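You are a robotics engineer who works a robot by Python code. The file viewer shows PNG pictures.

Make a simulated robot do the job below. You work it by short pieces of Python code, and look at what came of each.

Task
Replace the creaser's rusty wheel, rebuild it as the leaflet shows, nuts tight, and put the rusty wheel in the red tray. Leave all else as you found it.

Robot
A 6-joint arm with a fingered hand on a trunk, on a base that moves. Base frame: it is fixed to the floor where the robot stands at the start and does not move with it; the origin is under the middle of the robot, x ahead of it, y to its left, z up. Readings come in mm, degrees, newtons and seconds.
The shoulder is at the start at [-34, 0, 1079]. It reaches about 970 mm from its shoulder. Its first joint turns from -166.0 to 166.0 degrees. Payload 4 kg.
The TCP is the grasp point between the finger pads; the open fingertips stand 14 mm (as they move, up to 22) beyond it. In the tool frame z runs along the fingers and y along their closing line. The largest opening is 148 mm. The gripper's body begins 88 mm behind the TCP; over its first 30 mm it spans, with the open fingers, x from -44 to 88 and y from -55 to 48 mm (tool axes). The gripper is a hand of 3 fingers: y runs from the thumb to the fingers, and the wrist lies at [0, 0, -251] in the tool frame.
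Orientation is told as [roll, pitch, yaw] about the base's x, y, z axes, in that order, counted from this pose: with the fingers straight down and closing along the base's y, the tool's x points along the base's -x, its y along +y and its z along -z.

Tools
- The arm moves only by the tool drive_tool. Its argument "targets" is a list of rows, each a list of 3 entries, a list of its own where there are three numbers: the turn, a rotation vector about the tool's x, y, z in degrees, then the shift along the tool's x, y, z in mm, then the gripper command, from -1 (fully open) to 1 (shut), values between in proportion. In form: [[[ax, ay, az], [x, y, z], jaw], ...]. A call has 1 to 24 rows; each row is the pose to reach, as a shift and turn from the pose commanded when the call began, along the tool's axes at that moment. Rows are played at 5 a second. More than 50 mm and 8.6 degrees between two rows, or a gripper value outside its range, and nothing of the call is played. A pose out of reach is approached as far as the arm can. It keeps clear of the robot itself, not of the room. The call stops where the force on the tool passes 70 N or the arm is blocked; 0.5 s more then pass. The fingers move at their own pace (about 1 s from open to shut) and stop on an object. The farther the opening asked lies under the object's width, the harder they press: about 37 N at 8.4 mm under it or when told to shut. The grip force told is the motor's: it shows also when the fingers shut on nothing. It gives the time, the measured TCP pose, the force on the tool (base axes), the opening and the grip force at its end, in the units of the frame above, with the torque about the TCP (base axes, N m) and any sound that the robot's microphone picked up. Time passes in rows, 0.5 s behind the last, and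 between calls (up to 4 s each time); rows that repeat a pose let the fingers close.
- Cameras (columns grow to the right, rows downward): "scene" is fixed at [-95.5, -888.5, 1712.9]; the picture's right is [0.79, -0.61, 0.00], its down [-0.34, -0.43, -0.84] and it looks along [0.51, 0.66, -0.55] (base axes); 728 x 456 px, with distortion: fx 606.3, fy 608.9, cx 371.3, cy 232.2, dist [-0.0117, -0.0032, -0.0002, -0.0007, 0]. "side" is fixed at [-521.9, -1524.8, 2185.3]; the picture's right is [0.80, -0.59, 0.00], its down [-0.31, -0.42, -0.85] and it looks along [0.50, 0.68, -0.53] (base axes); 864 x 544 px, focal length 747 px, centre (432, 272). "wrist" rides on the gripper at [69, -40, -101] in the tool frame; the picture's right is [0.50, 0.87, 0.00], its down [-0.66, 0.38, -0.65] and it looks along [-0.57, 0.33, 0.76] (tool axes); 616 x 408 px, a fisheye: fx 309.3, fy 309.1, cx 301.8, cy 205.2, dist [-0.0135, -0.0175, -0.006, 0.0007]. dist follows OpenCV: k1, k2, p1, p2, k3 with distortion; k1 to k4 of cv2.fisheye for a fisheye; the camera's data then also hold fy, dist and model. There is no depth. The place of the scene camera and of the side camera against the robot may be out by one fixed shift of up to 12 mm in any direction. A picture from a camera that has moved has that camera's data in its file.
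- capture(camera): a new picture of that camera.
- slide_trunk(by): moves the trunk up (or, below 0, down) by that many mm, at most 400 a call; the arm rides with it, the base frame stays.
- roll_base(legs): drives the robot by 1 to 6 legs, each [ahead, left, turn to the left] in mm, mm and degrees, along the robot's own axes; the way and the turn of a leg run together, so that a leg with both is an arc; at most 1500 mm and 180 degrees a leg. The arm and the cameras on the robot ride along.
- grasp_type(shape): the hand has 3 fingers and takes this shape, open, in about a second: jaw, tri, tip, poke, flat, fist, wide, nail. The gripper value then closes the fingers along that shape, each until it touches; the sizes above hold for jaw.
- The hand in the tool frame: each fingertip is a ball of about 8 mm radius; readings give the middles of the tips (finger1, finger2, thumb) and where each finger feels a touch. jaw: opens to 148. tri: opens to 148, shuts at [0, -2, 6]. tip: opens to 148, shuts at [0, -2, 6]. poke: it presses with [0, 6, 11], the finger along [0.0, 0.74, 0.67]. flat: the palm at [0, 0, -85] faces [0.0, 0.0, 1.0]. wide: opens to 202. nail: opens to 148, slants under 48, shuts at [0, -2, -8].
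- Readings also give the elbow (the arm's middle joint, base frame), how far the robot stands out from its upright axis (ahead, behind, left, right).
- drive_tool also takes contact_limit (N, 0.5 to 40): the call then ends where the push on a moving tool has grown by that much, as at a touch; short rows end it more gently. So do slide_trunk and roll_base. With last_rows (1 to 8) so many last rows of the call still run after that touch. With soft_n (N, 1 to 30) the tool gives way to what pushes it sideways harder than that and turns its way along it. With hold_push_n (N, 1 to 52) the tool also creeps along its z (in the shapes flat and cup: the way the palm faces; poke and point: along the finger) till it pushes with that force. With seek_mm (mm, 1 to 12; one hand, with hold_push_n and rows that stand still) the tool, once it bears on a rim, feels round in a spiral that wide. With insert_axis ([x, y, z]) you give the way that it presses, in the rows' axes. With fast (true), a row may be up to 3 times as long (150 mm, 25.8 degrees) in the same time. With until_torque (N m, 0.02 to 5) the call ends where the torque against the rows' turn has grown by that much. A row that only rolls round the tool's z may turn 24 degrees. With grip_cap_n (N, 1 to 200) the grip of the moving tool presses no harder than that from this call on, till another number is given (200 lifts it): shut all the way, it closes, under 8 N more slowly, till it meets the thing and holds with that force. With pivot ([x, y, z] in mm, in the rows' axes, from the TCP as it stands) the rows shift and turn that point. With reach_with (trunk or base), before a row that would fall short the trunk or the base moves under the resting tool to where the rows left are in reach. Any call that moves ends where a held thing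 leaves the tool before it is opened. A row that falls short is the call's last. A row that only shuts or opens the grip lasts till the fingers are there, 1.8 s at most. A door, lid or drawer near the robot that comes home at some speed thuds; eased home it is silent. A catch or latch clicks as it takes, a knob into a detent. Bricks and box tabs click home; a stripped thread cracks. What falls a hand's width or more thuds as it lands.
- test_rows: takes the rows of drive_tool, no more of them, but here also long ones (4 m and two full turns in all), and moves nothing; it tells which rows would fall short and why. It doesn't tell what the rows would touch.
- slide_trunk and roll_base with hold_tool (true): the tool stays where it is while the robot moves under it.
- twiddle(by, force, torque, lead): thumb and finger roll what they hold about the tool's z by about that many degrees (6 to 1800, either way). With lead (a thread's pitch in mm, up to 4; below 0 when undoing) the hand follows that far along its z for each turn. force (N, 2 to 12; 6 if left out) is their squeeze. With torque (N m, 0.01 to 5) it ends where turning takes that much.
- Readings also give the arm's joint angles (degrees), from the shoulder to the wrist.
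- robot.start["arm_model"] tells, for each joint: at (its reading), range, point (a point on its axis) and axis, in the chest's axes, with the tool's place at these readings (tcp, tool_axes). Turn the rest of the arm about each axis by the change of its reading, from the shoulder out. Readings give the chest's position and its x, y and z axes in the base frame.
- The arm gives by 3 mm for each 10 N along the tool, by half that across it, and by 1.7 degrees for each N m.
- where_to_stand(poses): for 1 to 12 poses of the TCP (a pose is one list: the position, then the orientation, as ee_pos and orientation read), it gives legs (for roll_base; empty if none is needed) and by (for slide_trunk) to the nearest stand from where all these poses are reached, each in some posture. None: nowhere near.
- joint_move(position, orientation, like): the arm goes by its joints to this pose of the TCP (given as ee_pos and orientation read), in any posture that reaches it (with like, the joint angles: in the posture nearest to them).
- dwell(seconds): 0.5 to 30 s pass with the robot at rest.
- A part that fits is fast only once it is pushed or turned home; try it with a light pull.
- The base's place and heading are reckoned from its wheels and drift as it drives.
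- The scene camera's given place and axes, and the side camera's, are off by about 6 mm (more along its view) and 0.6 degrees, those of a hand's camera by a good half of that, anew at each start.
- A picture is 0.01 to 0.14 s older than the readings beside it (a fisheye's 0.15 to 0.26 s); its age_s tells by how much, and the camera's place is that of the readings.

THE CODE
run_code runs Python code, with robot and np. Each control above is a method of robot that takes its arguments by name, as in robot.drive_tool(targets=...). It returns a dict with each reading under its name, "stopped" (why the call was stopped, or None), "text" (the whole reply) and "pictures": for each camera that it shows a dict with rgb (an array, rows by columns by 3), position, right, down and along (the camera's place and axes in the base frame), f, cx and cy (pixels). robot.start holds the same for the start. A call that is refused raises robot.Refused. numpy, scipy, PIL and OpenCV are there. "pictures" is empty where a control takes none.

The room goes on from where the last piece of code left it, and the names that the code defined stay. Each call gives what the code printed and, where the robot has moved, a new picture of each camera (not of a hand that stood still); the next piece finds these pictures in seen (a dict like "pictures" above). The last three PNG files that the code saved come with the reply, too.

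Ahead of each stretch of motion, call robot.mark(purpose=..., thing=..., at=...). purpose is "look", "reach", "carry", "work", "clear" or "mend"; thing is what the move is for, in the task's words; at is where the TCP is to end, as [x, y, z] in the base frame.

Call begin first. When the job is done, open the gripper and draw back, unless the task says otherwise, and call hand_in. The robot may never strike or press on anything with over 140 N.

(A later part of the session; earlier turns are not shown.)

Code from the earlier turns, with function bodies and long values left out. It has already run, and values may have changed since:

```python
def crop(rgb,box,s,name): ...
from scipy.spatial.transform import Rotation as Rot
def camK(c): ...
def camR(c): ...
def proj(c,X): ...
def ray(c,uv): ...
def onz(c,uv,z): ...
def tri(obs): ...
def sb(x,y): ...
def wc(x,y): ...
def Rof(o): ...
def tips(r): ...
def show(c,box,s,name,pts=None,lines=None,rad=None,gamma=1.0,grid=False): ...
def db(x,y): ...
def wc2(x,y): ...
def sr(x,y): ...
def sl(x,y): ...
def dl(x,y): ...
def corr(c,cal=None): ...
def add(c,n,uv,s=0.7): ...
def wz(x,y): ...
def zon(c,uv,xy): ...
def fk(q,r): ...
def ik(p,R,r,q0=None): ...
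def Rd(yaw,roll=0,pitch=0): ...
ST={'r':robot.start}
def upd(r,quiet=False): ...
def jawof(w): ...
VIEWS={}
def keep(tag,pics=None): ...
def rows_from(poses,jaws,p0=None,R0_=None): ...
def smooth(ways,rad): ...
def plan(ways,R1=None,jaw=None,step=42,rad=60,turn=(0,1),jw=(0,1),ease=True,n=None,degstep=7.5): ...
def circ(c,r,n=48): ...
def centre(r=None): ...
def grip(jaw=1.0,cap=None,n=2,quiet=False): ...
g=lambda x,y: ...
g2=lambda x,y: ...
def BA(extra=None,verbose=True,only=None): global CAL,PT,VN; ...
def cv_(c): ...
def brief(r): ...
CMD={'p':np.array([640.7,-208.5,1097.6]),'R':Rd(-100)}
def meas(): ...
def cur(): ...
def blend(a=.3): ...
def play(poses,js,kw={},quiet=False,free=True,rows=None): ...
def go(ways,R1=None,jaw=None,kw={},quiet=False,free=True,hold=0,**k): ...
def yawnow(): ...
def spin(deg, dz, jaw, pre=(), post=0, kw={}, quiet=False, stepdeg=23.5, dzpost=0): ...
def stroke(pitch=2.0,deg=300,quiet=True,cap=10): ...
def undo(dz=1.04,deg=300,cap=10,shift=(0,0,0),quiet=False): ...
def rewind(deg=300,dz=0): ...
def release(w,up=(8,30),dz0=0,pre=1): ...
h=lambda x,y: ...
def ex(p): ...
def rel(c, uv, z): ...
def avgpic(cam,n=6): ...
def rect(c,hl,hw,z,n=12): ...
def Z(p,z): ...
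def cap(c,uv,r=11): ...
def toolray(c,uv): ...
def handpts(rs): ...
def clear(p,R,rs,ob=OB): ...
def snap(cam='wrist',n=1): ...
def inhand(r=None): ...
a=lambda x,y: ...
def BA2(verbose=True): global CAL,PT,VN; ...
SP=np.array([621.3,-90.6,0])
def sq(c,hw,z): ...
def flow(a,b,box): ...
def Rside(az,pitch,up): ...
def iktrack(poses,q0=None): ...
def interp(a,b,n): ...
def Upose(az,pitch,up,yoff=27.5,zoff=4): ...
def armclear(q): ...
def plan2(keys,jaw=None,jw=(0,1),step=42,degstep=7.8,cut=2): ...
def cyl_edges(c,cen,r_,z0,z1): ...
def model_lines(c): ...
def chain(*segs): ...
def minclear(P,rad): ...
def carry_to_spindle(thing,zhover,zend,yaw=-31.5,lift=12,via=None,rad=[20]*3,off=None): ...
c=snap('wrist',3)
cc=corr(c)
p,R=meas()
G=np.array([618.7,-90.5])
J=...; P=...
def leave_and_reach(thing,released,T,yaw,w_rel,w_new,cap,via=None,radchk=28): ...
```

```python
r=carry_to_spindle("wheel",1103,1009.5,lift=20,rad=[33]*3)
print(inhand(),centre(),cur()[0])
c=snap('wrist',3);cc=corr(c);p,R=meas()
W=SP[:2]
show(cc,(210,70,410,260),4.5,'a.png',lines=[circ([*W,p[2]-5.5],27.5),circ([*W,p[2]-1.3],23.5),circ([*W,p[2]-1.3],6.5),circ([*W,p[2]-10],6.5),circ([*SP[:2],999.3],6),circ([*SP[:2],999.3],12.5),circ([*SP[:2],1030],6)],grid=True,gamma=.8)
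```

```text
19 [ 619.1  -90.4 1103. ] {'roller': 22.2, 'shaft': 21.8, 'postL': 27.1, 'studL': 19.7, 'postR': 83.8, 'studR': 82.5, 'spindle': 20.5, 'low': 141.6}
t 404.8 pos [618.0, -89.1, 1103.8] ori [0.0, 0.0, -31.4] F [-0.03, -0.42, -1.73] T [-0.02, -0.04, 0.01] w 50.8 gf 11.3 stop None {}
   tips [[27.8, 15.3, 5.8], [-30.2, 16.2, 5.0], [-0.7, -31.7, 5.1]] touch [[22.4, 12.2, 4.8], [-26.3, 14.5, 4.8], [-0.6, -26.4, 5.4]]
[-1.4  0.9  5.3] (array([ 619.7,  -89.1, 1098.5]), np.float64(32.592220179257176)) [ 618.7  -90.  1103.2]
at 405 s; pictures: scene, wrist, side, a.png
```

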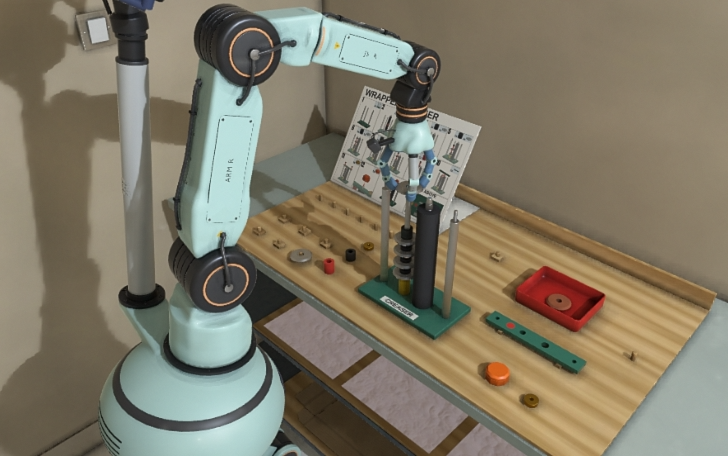

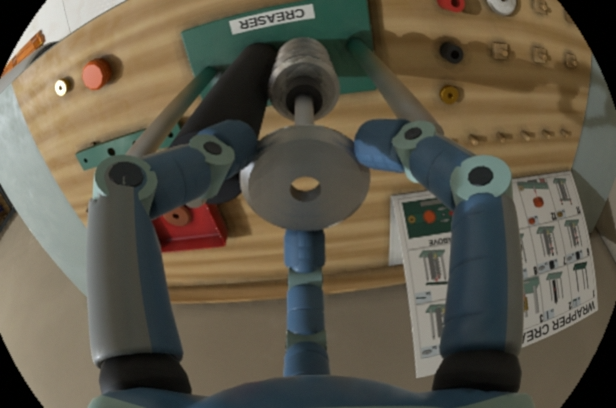

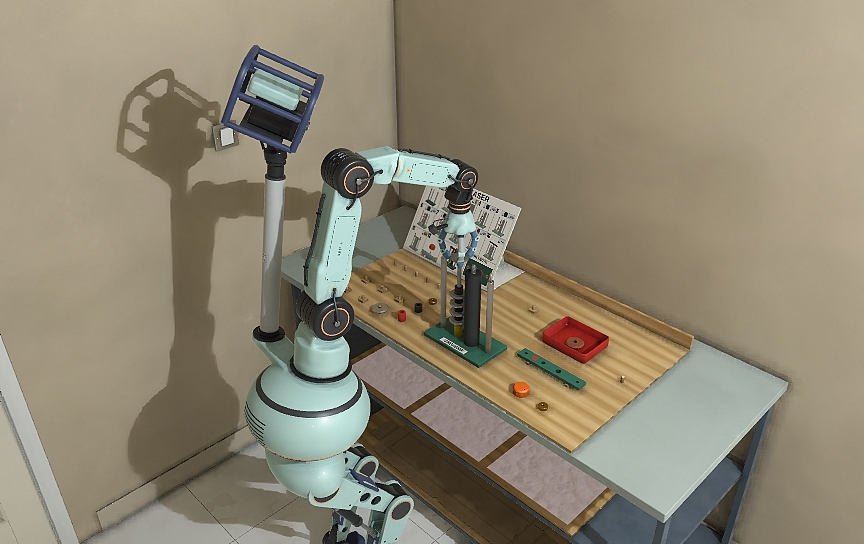

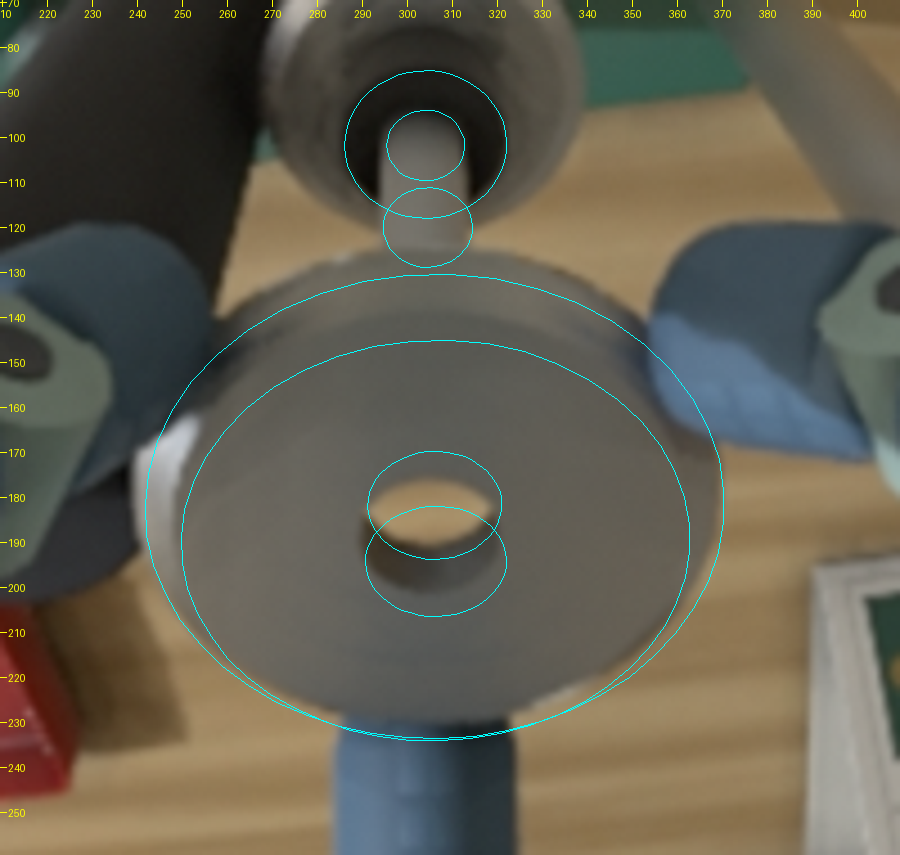

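```python
for dz in(-1,-1.5,-2): print(dz,rel(c,(304.7,188.5),p[2]+dz))
c1=VIEWS['N1']['wrist'];print('tip in N1',rel(c1,(309,262),1081.6),c1['r']['ee_pos'])
show(cc,(270,60,340,130),12,'a.png',lines=[circ([*SP[:2],999.3],6),circ([*SP[:2],999.3],12.5),circ([*SP[:2],977.3],12.5)],grid=True,gamma=.5)
Wc=p[:2]+[0.9,-0.9]
show(cc,(210,70,410,260),4.5,'b.png',lines=[circ([*Wc,p[2]-6],27.5),circ([*Wc,p[2]-1.8],23.5),circ([*Wc,p[2]-1.8],6.5),circ([*Wc,p[2]-10.3],6.5)],grid=True,gamma=.8)
```

```text
-1 [-0.2 -2.1 -1. ]
-1.5 [ 0.2 -2.1 -1.5]
-2 [ 0.6 -2.1 -2. ]
tip in N1 [ 4.1  0.2 33.9] [617.9, -90.9, 1047.7]
at 405 s; pictures: a.png, b.png
```

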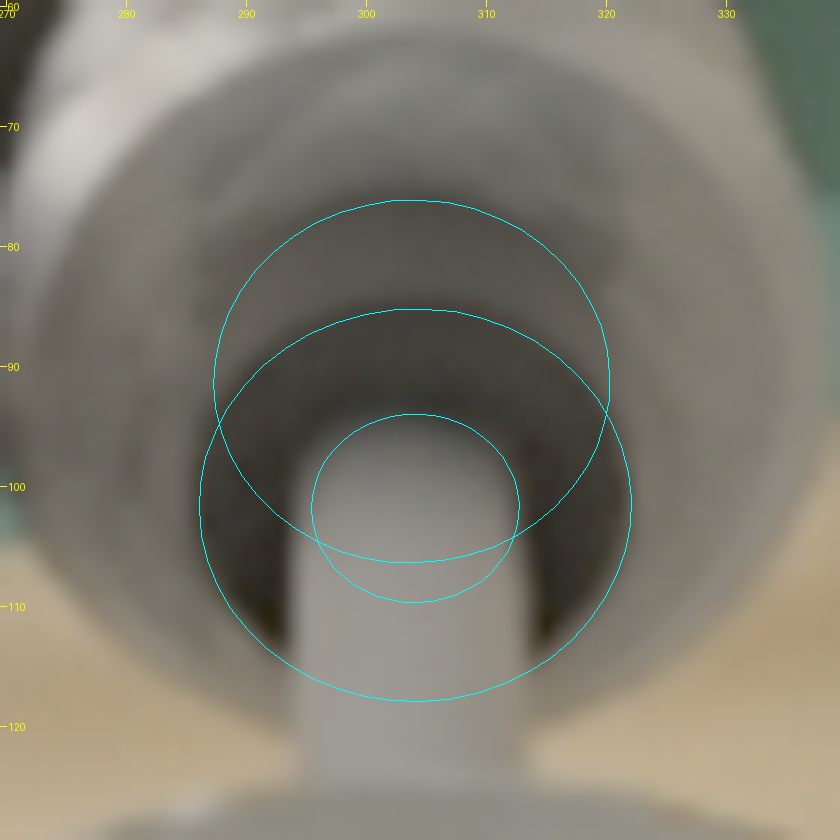

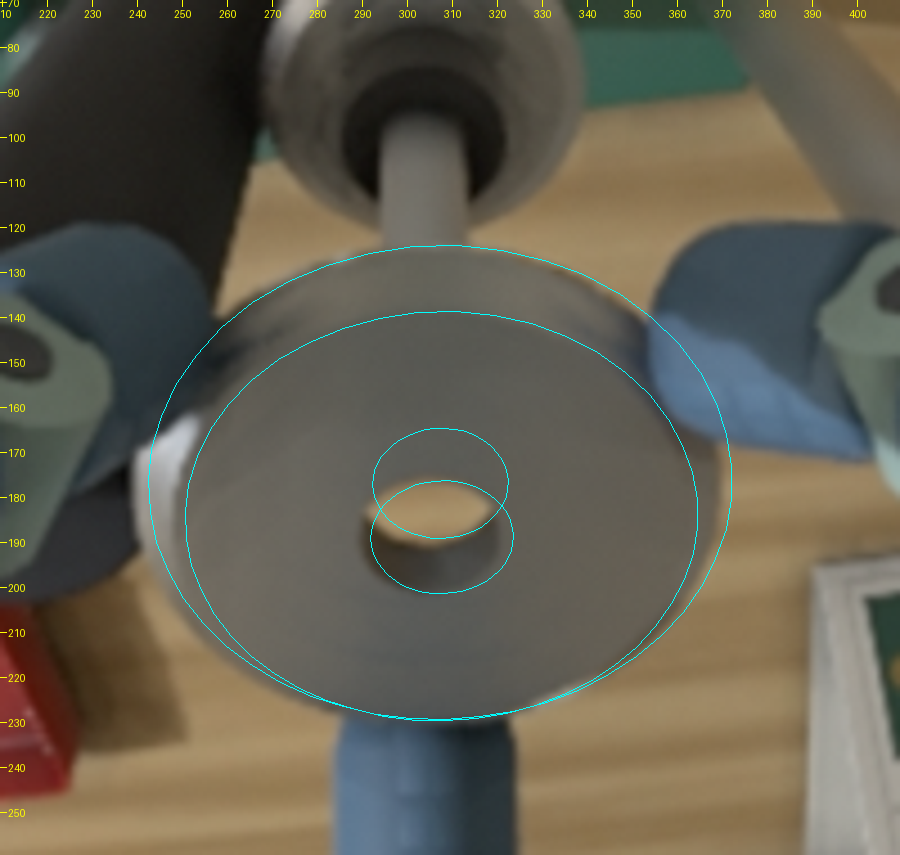

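```python
def tcp_of(c):
    # TCP implied by the (uncorrected) camera data
    Rc=np.array([c['right'],c['down'],c['along']]).T
    if 'MNT' not in globals():
        pass
    R=Rc@MNT[1].T
    return np.array(c['position'])-R@MNT[0],R
w=seen['wrist'];p,R=meas()
MNT=(R.T@(np.array(w['position'])-p),R.T@np.array([w['right'],w['down'],w['along']]).T);print(MNT)
print(tcp_of(c)[0],tcp_of(c1)[0])
pc=tcp_of(c)[0]
print('wheel',onz(cc,(304.7,188.5),pc[2]-1.5)-pc,'spindle',SP[:2]-pc[:2])
pc1=tcp_of(c1)[0];print('tip',onz(corr(c1),(309,262),1081.6),pc1)
```

```text
(array([ 68. , -40.6, -98.3]), array([[ 0.5, -0.7, -0.6],
       [ 0.9,  0.4,  0.3],
       [-0. , -0.7,  0.8]]))
[ 618.   -89.1 1103.8] [ 617.5  -89.5 1048.3]
wheel [ 0.2 -2.1 -1.5] spindle [ 3.3 -1.5]
tip [ 622.   -90.7 1081.6] [ 617.5  -89.5 1048.3]
at 405 s; pictures: none, as the robot has not moved
```

```python
M=[]
for k,v in VIEWS.items():
    if 'wrist' in v:
        w=v['wrist'];pp=np.array(w['r']['ee_pos']);RR=Rof(w['r']['orientation'])
        M.append(RR.T@(np.array(w['position'])-pp))
M=np.array(M);print(len(M),np.median(M,0),M.std(0))
MNT=(np.array([69.,-40,-101]),MNT[1])
pc=tcp_of(c)[0];print(pc)
for dz in(-1,-1.5,-2): print('wheel',onz(cc,(304.7,188.5),pc[2]+dz)-pc,'spindle',SP[:2]-pc[:2])
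pc1=tcp_of(c1)[0];print('tip',onz(corr(c1),(309,262),1081.6),pc1)
Wc=pc[:2]+[1.9,-1.0]
show(cc,(210,70,410,260),4.5,'b.png',lines=[circ([*Wc,pc[2]-5.7],27.5),circ([*Wc,pc[2]-1.5],23.5),circ([*Wc,pc[2]-1.5],6.5),circ([*Wc,pc[2]-10],6.5)],grid=True,gamma=.8)
```

```text
59 [ 68.6 -40.1 -99.6] [0.8 0.9 0.9]
[ 618.6  -90.1 1101.1]
wheel [ 1.4 -1.1 -1. ] spindle [ 2.7 -0.5]
wheel [ 1.8 -1.1 -1.5] spindle [ 2.7 -0.5]
wheel [ 2.1 -1.1 -2. ] spindle [ 2.7 -0.5]
tip [ 622.   -90.7 1081.6] [ 618.   -90.5 1045.6]
at 405 s; pictures: b.png
```

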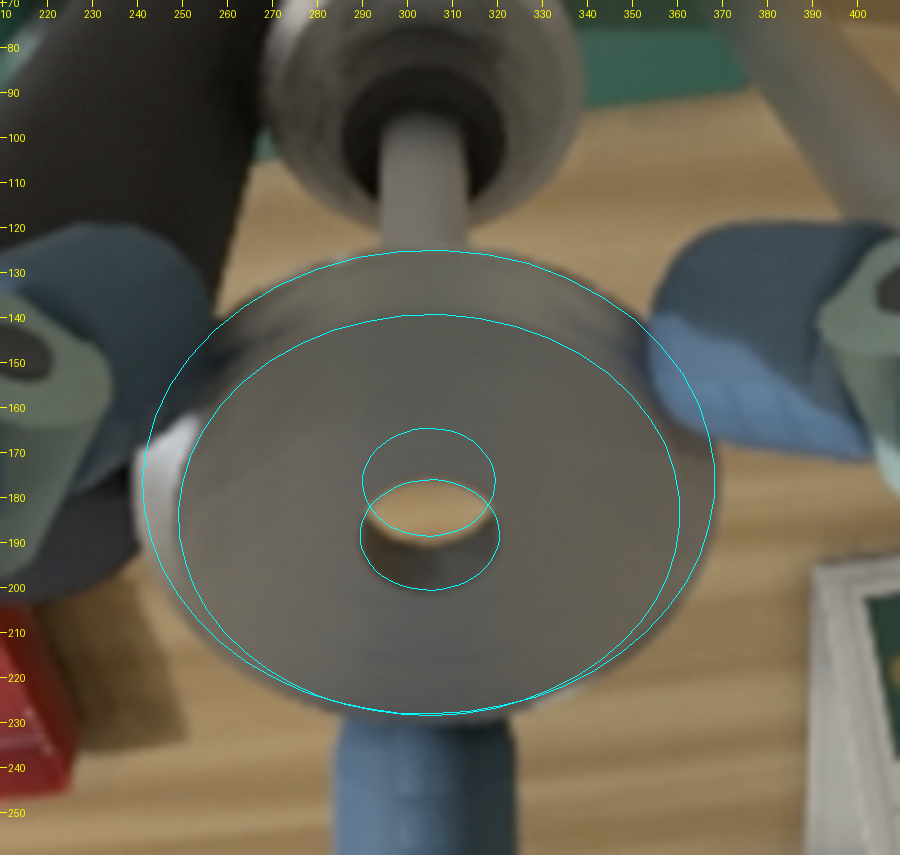

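```python
G=cur()[0][:2]+[1.3,0.1];print(G)
for rr in (32,38): print({k:v[0] for k,v in clear(np.r_[G,1009.5],Rd(-31.5),[rr]*3).items()})
P,J=chain(([np.r_[G,1096],np.r_[G,1078]],Rd(-31.5),None,dict(step=4.5,ease=False,rad=2)),([np.r_[G,1009.8]],None,None,dict(step=9,ease=False)))
r=play(P,J,kw={'contact_limit':5})
print(inhand(),centre(),cur()[0])
```

```text
[620.  -89.9]
{'roller': 2.7, 'shaft': 16.6, 'postL': 1.6, 'studL': 7.7, 'postR': 65.9, 'studR': 72.2, 'spindle': 12.9, 'low': 48.2}
{'roller': 3.1, 'shaft': 16.6, 'postL': 1.6, 'studL': 7.1, 'postR': 64.6, 'studR': 70.9, 'spindle': 12.9, 'low': 49.0}
t 409.1 pos [619.4, -90.5, 1010.9] ori [0.0, 0.0, -31.4] F [-1.4, -0.4, -1.2] T [0.02, 0.01, 0.03] w 50.7 gf 12.2 stop None {}
   tips [[27.2, 13.6, 4.2], [-30.2, 16.2, 5.0], [-0.7, -31.7, 5.1]] touch [[22.2, 12.2, 5.3], [-25.8, 13.8, 4.2], [0.6, -26.9, 4.9]]
[-2.2  0.4  4.8] (array([ 621.5,  -91.2, 1006.1]), np.float64(32.17081890530468)) [ 619.8  -90.1 1010.1]
at 409 s; pictures: scene, wrist, side
```

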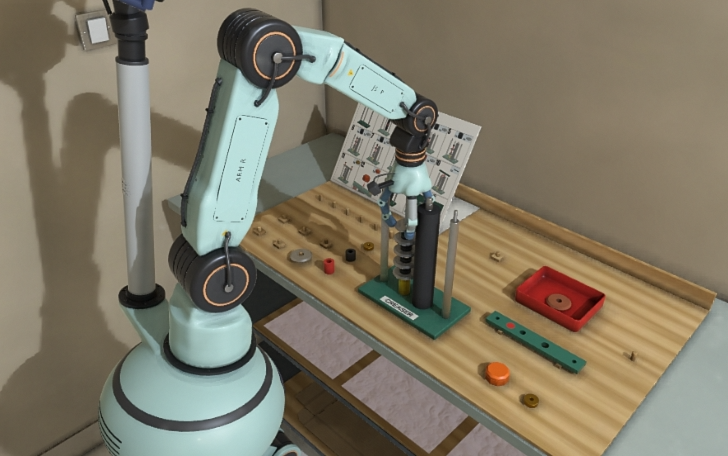

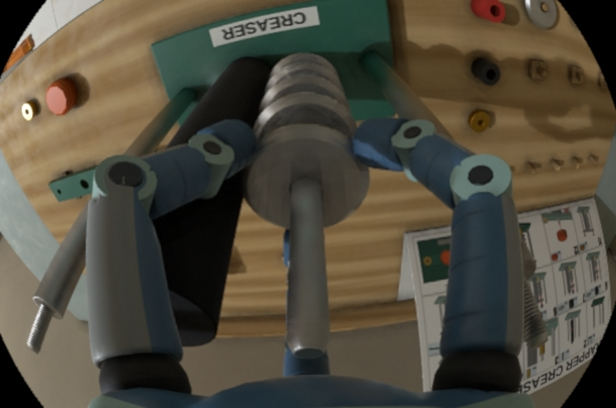

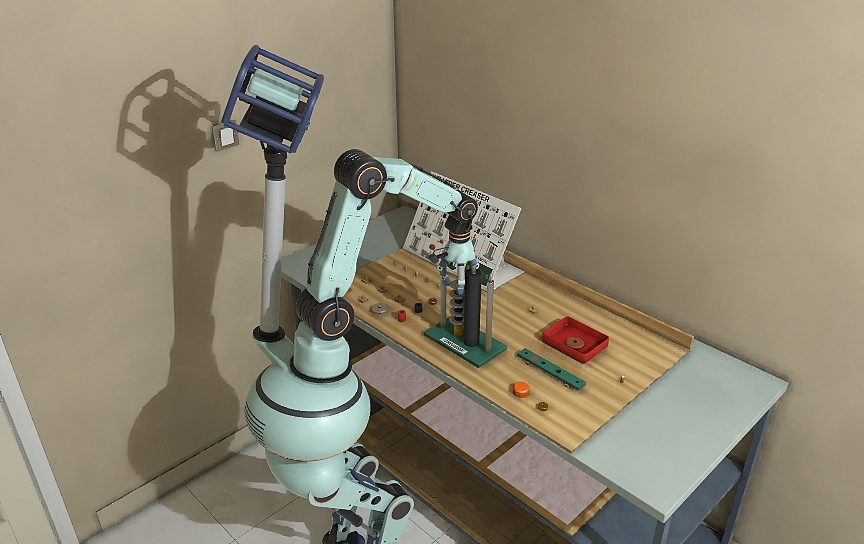

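```python
def leave_and_reach(thing,released,T,yaw,w_rel,w_new,cap,via=None,radchk=28,shift=(0,0),dogrip=True):
    p,R=cur();T=np.array(T,float);q=p+[shift[0],shift[1],0]
    robot.mark(purpose="clear",thing=released,at=[float(q[0]),float(q[1]),1110.0])
    j=jawof(w_rel)
    P=[(p,R),(q+[0,0,10],R)];J=[j,j]
    sv=(CMD['p'].copy(),ST['jaw']);CMD['p']=np.array(P[-1][0]);ST['jaw']=j
    via=via or [p[0]*.5+T[0]*.5,45,1135]
    P2,J2=chain(([Z(q,1142),via,Z(T,905),T+[0,0,16]],Rd(yaw),jawof(w_new),dict(step=44,rad=45,jw=(.35,.75),turn=(.3,.8))),([T],None,None,dict(step=8,ease=False)))
    CMD['p'],ST['jaw']=sv
    P+=P2+[P2[-1]];J+=J2+[J2[-1]]
    mc=minclear(P,[radchk]*3);print(len(P),{k:(v[0],v[1].tolist()) for k,v in mc.items()})
    mc2=minclear(P[3:],[radchk]*3) if False else mc
    assert min(v[0] for v in mc.values())>1
    robot.mark(purpose="reach",thing=thing,at=T.tolist())
    r=play(P,J)
    assert r['stopped'] is None
    if dogrip: r=grip(1.0,cap,n=3);print(inhand())
    return r
r=leave_and_reach("black spacer","wheel",[607.6,105.2,828.0],-31.5,64,42,10,via=[611,75,1135],radchk=39,shift=(-1.5,-0.7))
```

```text
20 {'roller': (3.4, [620.0, -90.0, 1010.0]), 'shaft': (16.8, [620.0, -90.0, 1010.0]), 'postL': (1.9, [620.0, -90.0, 1010.0]), 'studL': (7.2, [620.0, -90.0, 1010.0]), 'postR': (64.4, [620.0, -90.0, 1010.0]), 'studR': (69.3, [618.0, -91.0, 1024.0]), 'spindle': (13.5, [620.0, -90.0, 1010.0]), 'low': (49.8, [620.0, -90.0, 1010.0])}
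t 413.9 pos [609.9, 103.7, 827.3] ori [0.0, 0.0, -31.4] F [-0.5, 1.0, -0.2] T [0.01, 0.0, -0.03] w 42.8 gf 0.2 stop None {}
   tips [[25.1, 14.3, 5.9], [-25.4, 15.2, 6.1], [-0.2, -29.0, 5.4]] touch None
t 415.6 pos [609.8, 103.8, 827.6] ori [0.0, 0.0, -31.4] F [-0.1, -0.11, 0.16] T [0.01, -0.04, -0.01] w 22.6 gf 10.0 stop None {}
   tips [[15.8, 8.5, 5.1], [-15.3, 9.0, 5.6], [-0.3, -17.0, 5.0]] touch [[10.5, 7.0, 5.5], [-10.5, 6.0, 5.2], [0.2, -11.7, 5.2]]
   centre (array([610. , 104.3, 822.4]), np.float64(17.573326516253495))
[0.1 0.6 5.2]
at 416 s; pictures: scene, wrist, side
```

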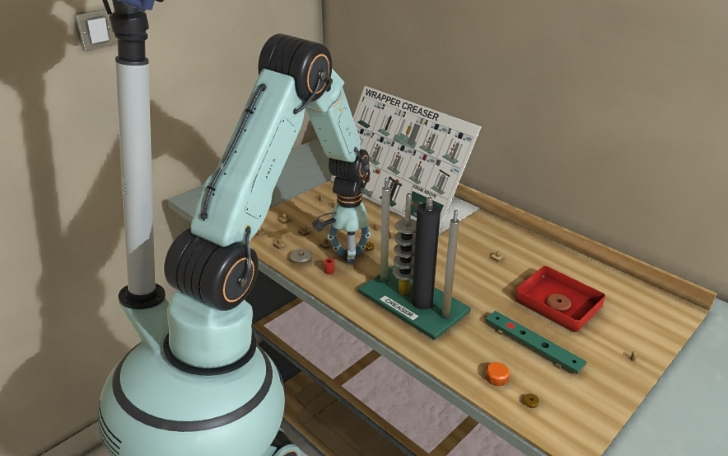

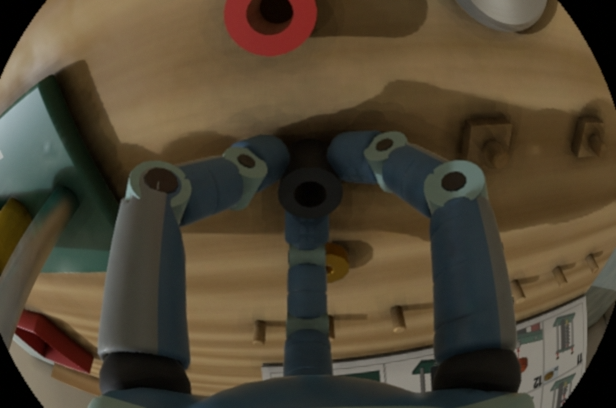

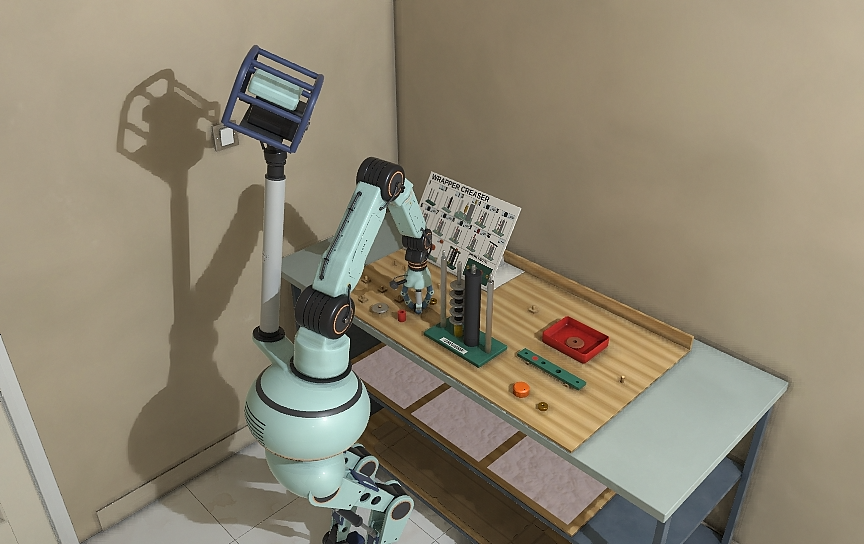

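```python
for yw in (-31.5,-30,-28):
  for rr in (18,26): print(yw,rr,{k:v[0] for k,v in clear(np.array([621.1,-91.1,1027]),Rd(yw),[rr]*3).items()})
blend(.3)
r=carry_to_spindle("black spacer",1110,1027,via=[612,85,1148])
print(inhand(),centre(),cur()[0])
c=snap('wrist',3);cc=corr(c);pc=tcp_of(c)[0]+[0,0,.7];print(pc)
show(cc,(250,90,370,230),7,'a.png',lines=[circ([*SP[:2],1081.6],3.75),circ([*SP[:2],1040],6),circ([*SP[:2],1008.4],6),circ([*SP[:2],pc[2]+3.7],12.5),circ([*SP[:2],pc[2]+3.7],6.5),circ([*SP[:2],pc[2]-18.3],12.5)],grid=True,gamma=.6)
```

```text
-31.5 18 {'roller': 1.4, 'shaft': 16.9, 'postL': 3.4, 'studL': 8.1, 'postR': 67.9, 'studR': 72.4, 'spindle': 2.7, 'low': 65.5}
-31.5 26 {'roller': 1.4, 'shaft': 17.0, 'postL': 2.0, 'studL': 6.6, 'postR': 66.0, 'studR': 70.5, 'spindle': 10.7, 'low': 65.5}
-30 18 {'roller': 0.3, 'shaft': 15.9, 'postL': 4.6, 'studL': 9.2, 'postR': 66.7, 'studR': 71.3, 'spindle': 2.7, 'low': 65.5}
-30 26 {'roller': 0.3, 'shaft': 15.9, 'postL': 3.4, 'studL': 7.9, 'postR': 64.8, 'studR': 69.3, 'spindle': 10.7, 'low': 65.5}
-28 18 {'roller': -1.4, 'shaft': 14.4, 'postL': 6.2, 'studL': 10.9, 'postR': 65.3, 'studR': 69.8, 'spindle': 2.7, 'low': 65.5}
-28 26 {'roller': -1.1, 'shaft': 14.4, 'postL': 5.2, 'studL': 9.8, 'postR': 63.2, 'studR': 67.7, 'spindle': 10.7, 'low': 65.5}
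17 [ 621.1  -91.1 1110. ] {'roller': 29.6, 'shaft': 25.7, 'postL': 39.7, 'studL': 31.9, 'postR': 92.5, 'studR': 88.6, 'spindle': 17.6, 'low': 116.3}
t 419.1 pos [620.9, -90.3, 1111.1] ori [-0.1, 0.0, -32.0] F [0.39, -0.5, -0.26] T [-0.01, 0.0, 0.02] w 22.6 gf 9.9 stop None {}
   tips [[15.8, 8.5, 5.1], [-15.3, 9.0, 5.6], [-0.3, -17.0, 5.0]] touch [[11.3, 7.1, 4.7], [-10.5, 7.1, 4.9], [-0.3, -11.8, 4.9]]
[0.1 0.6 5.2] (array([ 621.1,  -89.8, 1105.9]), np.float64(17.573116372346902)) [ 621.   -90.9 1110.3]
[ 620.4  -90.1 1109.8]
at 419 s; pictures: scene, wrist, side, a.png
```

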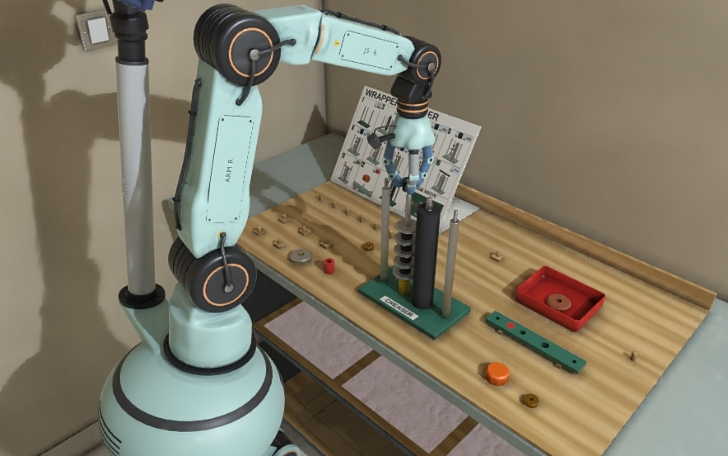

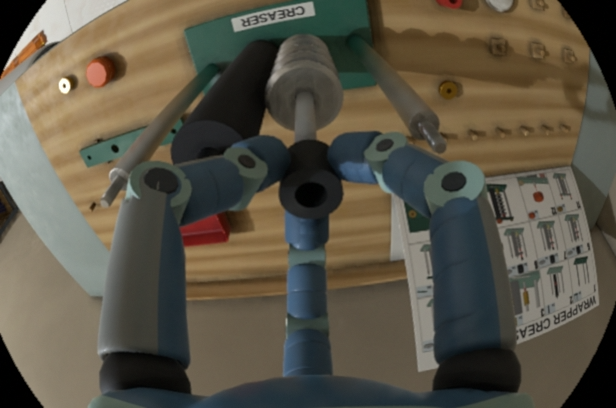

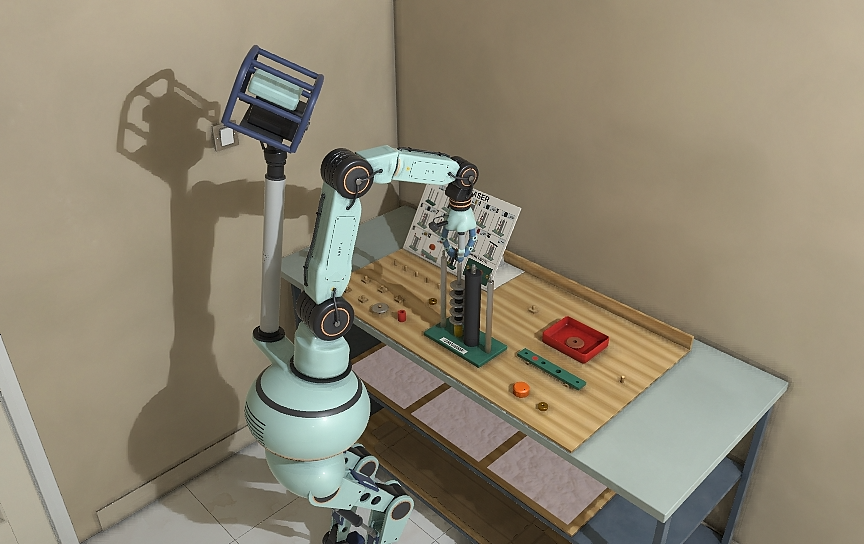

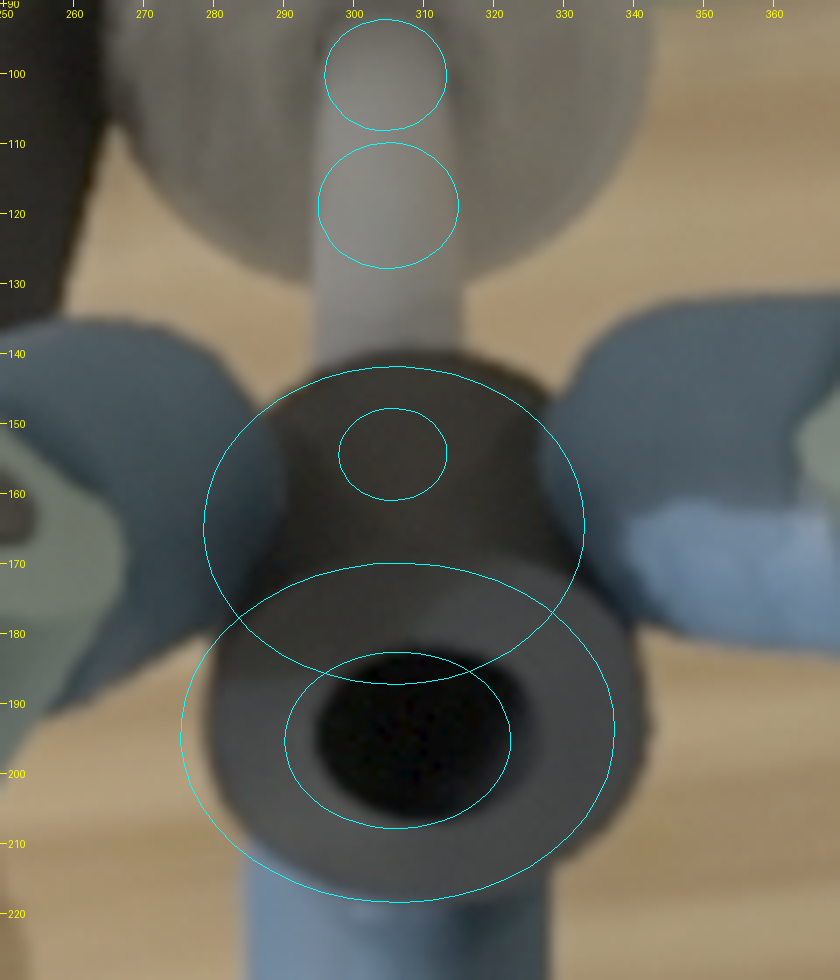

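```python
G=cur()[0][:2]+[0.0,-1.0];print(G)
best=None
for yw in (-31.5,-32.5,-33.5,-34.5):
    m=[clear(np.r_[G,z],Rd(yw),[rr]*3) for rr in (18,24) for z in (1027,1045)]
    a=min(x['roller'][0] for x in m);b=min(x['postL'][0] for x in m);print(yw,a,b)
    if best is None or min(a,b)>best[0]: best=(min(a,b),yw)
yw=best[1]
P,J=chain(([np.r_[G,1104],np.r_[G,1090]],Rd(yw),None,dict(step=4.5,ease=False,rad=2)),([np.r_[G,1027.2]],None,None,dict(step=9,ease=False)))
r=play(P,J,kw={'contact_limit':5})
print(inhand(),centre(),cur()[0])
```

```text
[621.  -91.9]
-31.5 1.1 2.9
-32.5 1.7 2.1
-33.5 2.4 1.2
-34.5 3.1 0.4
t 423.0 pos [621.0, -92.8, 1027.4] ori [-0.1, 0.0, -32.3] F [0.0, 0.3, 0.6] T [0.02, 0.0, 0.04] w 22.7 gf 9.8 stop None {}
   tips [[16.2, 9.9, 5.5], [-15.3, 9.0, 5.6], [-0.3, -17.0, 5.0]] touch [[11.0, 7.7, 4.8], [-10.5, 7.2, 5.0], [-0.2, -11.2, 5.1]]
[0.7 0.9 5.4] (array([ 620.9,  -91.7, 1022. ]), np.float64(17.927811647761093)) [ 621.   -92.2 1027.3]
at 423 s; pictures: scene, wrist, side
```

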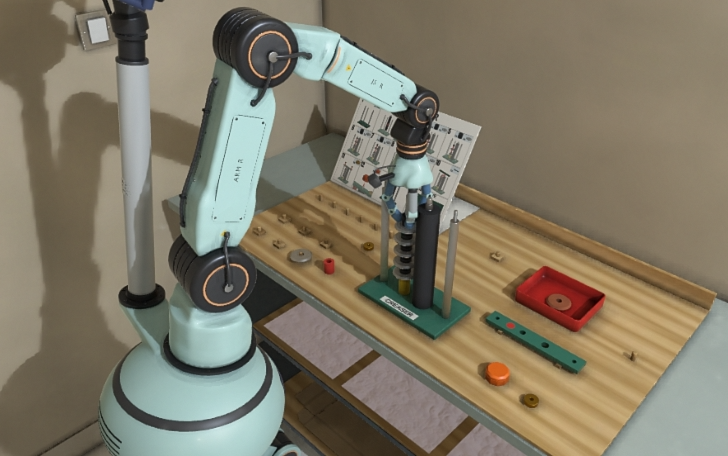

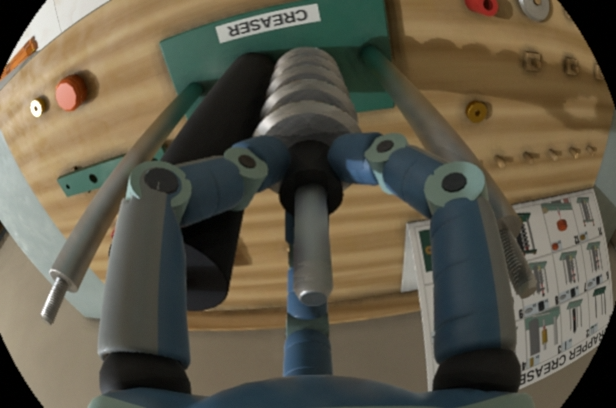

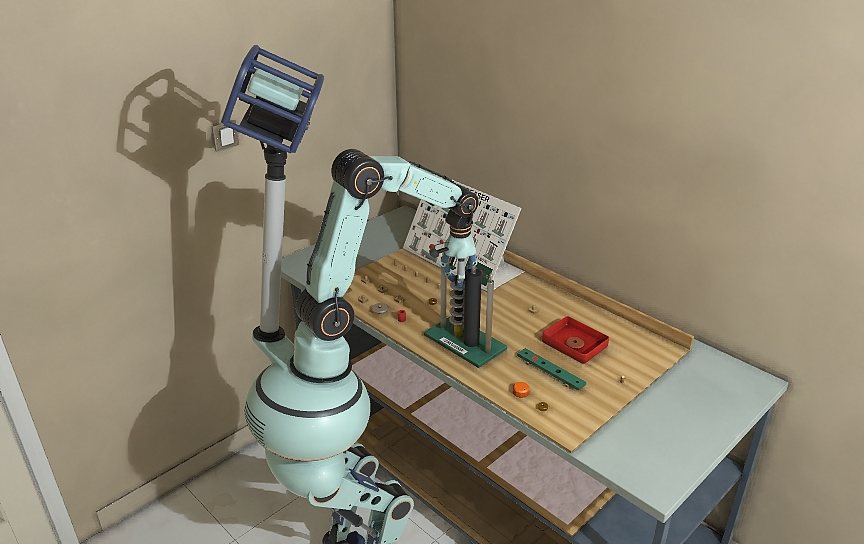

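```python
print(Rot.from_matrix(cur()[1]@meas()[1].T).as_rotvec(degrees=True))
r=leave_and_reach("wheel","black spacer",[506.9,177.3,825.9],-31.5,36,70,12,via=[560,55,1135],radchk=26,shift=(-2.5,0.6))
```

```text
[ 0.1 -0.  -0.2]
20 {'roller': (1.6, [621.0, -92.0, 1027.0]), 'shaft': (17.3, [621.0, -92.0, 1027.0]), 'postL': (2.0, [621.0, -92.0, 1027.0]), 'studL': (6.5, [621.0, -92.0, 1027.0]), 'postR': (66.0, [621.0, -92.0, 1027.0]), 'studR': (70.5, [621.0, -92.0, 1027.0]), 'spindle': (8.3, [619.0, -92.0, 1037.0]), 'low': (65.8, [621.0, -92.0, 1027.0])}
t 427.9 pos [506.3, 179.1, 825.3] ori [0.1, 0.0, -31.9] F [0.2, 0.4, 0.1] T [0.01, -0.04, 0.01] w 68.5 gf 0.1 stop None {}
   tips [[36.8, 20.9, 6.0], [-37.3, 22.0, 6.0], [0.3, -43.3, 6.3]] touch None
t 429.6 pos [506.6, 179.6, 824.7] ori [0.1, 0.1, -32.0] F [0.91, -0.27, 0.0] T [0.03, 0.12, 0.0] w 38.9 gf 11.7 stop None {}
   tips [[14.5, 7.1, 1.8], [-28.3, 16.1, 5.4], [-0.1, -18.6, 3.1]] touch [[13.5, 5.0, 5.6], [-24.1, 13.9, 3.2], [-2.1, -18.1, 0.4]]
   centre (array([515.7, 177.8, 821.3]), np.float64(23.469995609746096))
[-8.7  3.3  3.4]
at 430 s; pictures: scene, wrist, side
```

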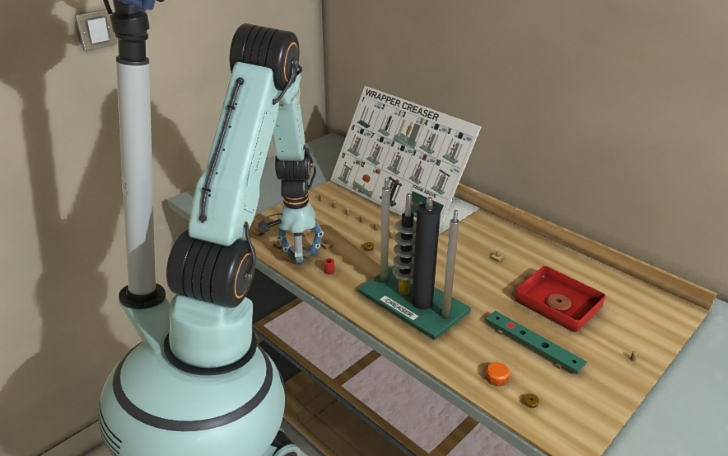

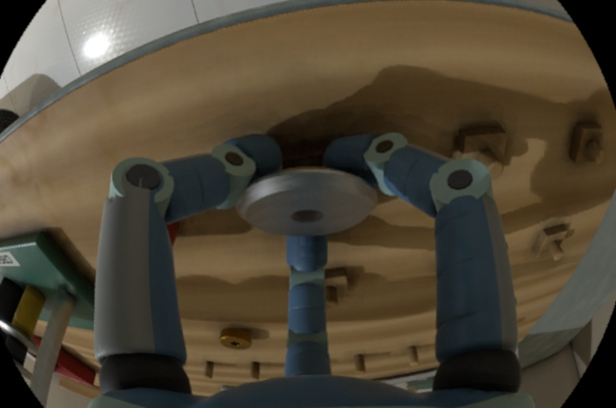

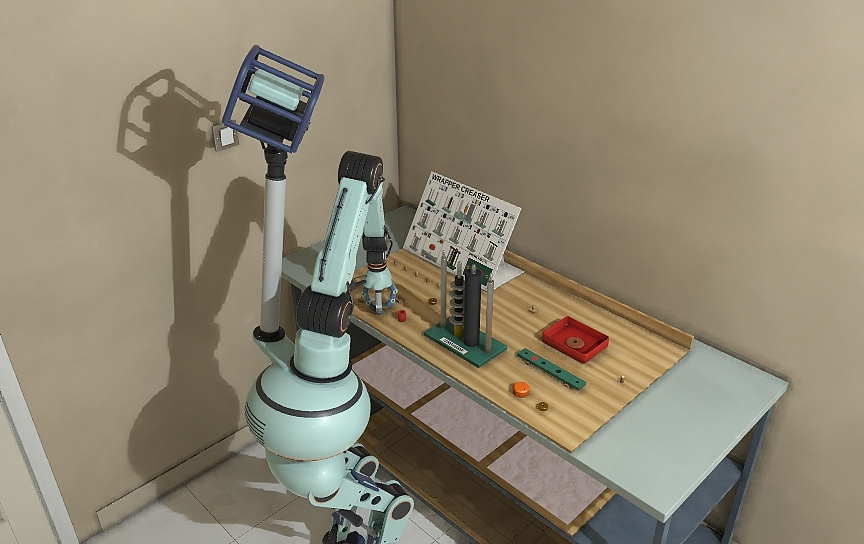

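```python
c=snap('wrist',3);cc=corr(c)
show(cc,(210,110,410,270),5,'a.png',lines=[circ([510.1,177.4,826.5],4.5),circ([510.1,177.4,820.5],27.5)],grid=True,gamma=.6)
s=snap('scene',3);show(corr(s),(270,215,335,280),14,'b.png',lines=[circ([510.1,177.4,826.5],4.5),circ([510.1,177.4,820.5],27.5)],grid=True)
s2=snap('side',3);show(corr(s2),(355,275,405,325),16,'c.png',grid=True)
print(tips(ST['r']))
```

```text
[[498.1 193.3 822.9]
 [539.1 178.3 819.3]
 [496.8 163.8 821.6]]
at 430 s; pictures: a.png, b.png, c.png
```

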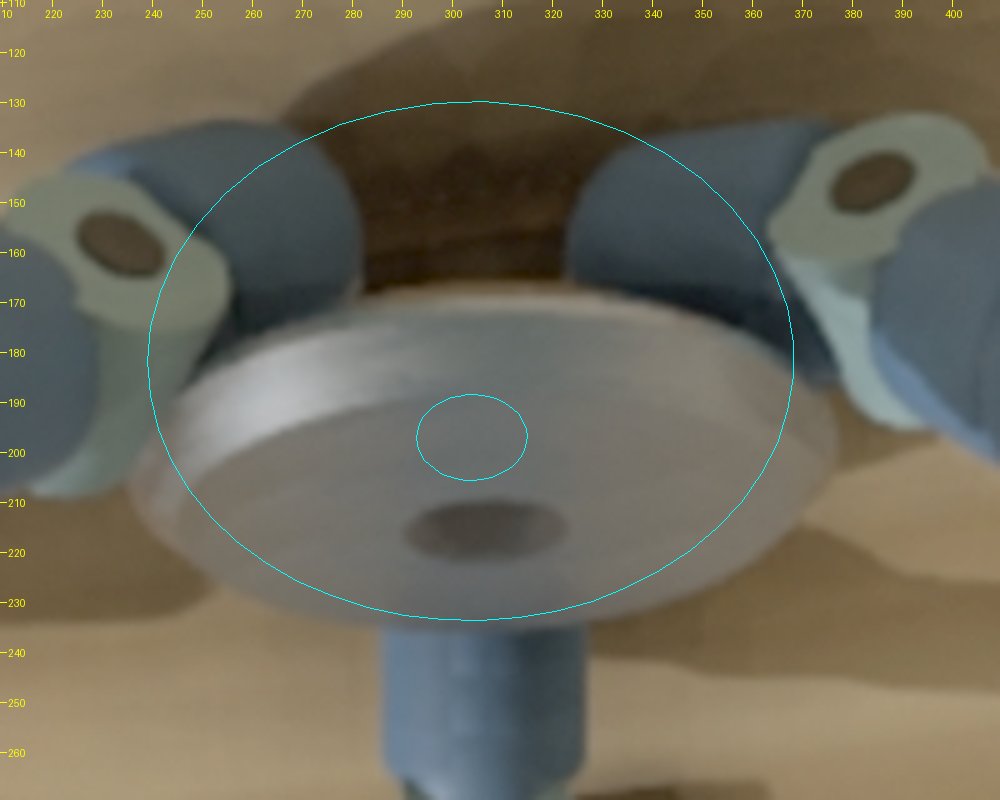

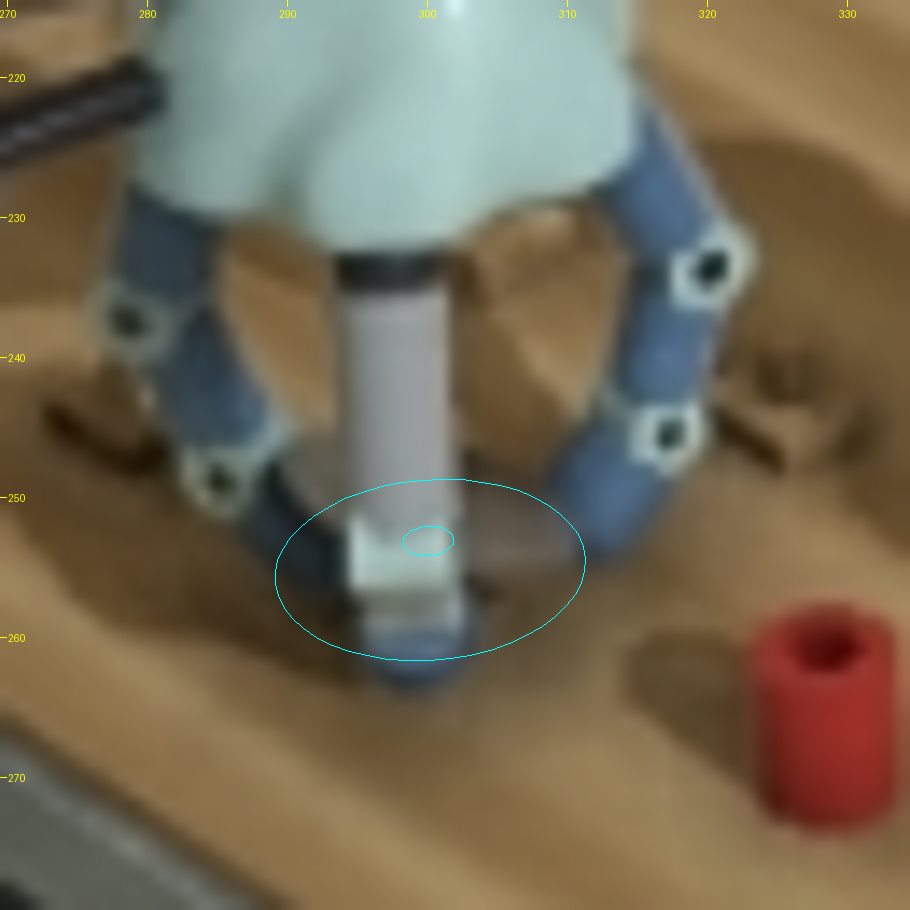

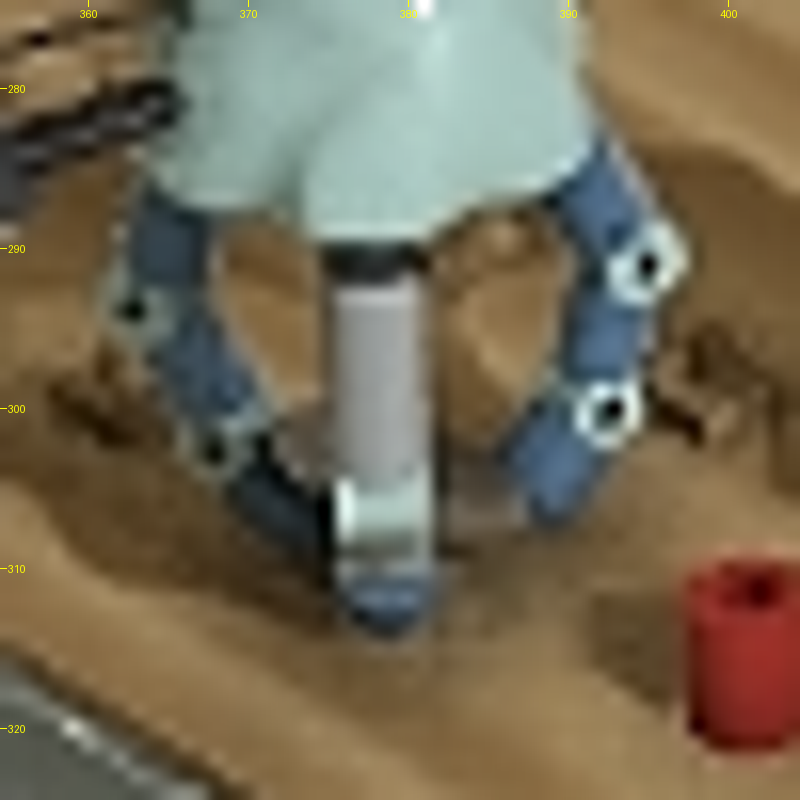

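```python
from scipy.optimize import least_squares
def wheel_lines(x):
    cen=x[:3];Rw=Rot.from_rotvec([x[3],x[4],0],degrees=True).as_matrix()
    f=lambda r,h:(circ([0,0,h],r,96))@Rw.T+cen
    return f(27.8,0),f(23.7,4.3),f(6.5,4.3),f(6.5,-4.3),f(23.7,-4.3)
rim=np.array([(235.5,206),(243,192),(260,180.5),(285,172),(310,170),(340,173.5),(365,185),(376.5,198),(368,214),(350,226),(330,232.5),(305,235.5),(275,233),(250,224)])
bore=np.array([(290,216.5),(323,214.5),(306,209.5),(306,222),(297,211.5),(315,220.5)])
top=np.array([(246,211),(262,198),(290,190)])
def res(x):
    L=wheel_lines(x);U=[proj(cc,l) for l in L]
    def d(P,u):
        a=u[:-1];b=u[1:];out=[]
        for q in P:
            t=np.clip(((q-a)*(b-a)).sum(1)/((b-a)**2).sum(1),0,1);out.append(np.linalg.norm(a+t[:,None]*(b-a)-q,axis=1).min())
        return np.array(out)
    return np.r_[d(rim[:9],U[0]),np.minimum(d(rim[9:],U[0]),d(rim[9:],U[1])),d(bore,U[2]),d(top,U[1])]
o=least_squares(res,[511,178,831,0,22]);print(o.x,np.abs(o.fun).max())
L=wheel_lines(o.x);print('bore bottom centre',L[3].mean(0),'z range',L[3][:,2].min(),L[3][:,2].max(),'lowest',L[4][L[4][:,2].argmin()])
show(cc,(210,110,410,270),5,'a.png',lines=list(L[:3]),grid=True,gamma=.6)
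```

```text
[511.1 178.2 831.2  -0.8  25.2] 1.8586654258972424
bore bottom centre [509.3 178.1 827.3] z range 824.5229410376941 830.0634094466012 lowest [530.7 178.1 817.2]
at 430 s; pictures: a.png
```

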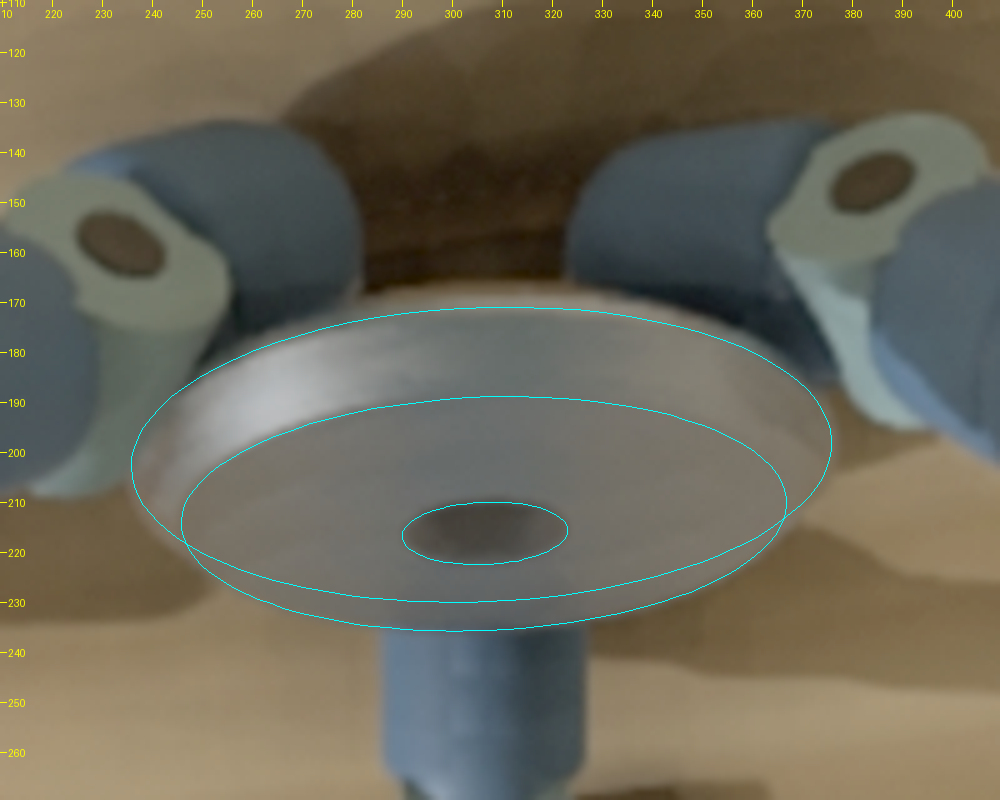

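```python
p,R=cur();print(p)
robot.mark(purpose="mend",thing="wheel",at=[float(p[0]+.5),float(p[1]-.7),float(p[2]+1.2)])
q=p+[0.6,-0.8,1.2]
r=play([(p,R),(p,R),(q,R),(q,R),(q,R)],[jawof(70)]*5,free=False)
c=snap('wrist',3);cc=corr(c);pc=tcp_of(c)[0];print(pc)
show(cc,(210,110,410,270),5,'a.png',lines=[circ([510.1,177.4,826.5],4.5),circ([510.1,177.4,820.5],27.8),circ([510.1,177.4,824.8],23.7),circ([510.1,177.4,824.8],6.5)],grid=True,gamma=.6)
```

```text
[506.7 177.8 825.7]
t 432.2 pos [508.5, 177.7, 827.0] ori [0.0, 0.3, -31.5] F [0.25, 0.08, -0.32] T [-0.03, -0.01, 0.02] w 71.5 gf 0.1 stop None {}
   tips [[37.9, 22.5, 5.8], [-37.5, 22.0, 6.2], [0.5, -42.4, 5.4]] touch None
[508.8 177.4 824.6]
at 432 s; pictures: scene, wrist, side, a.png
```

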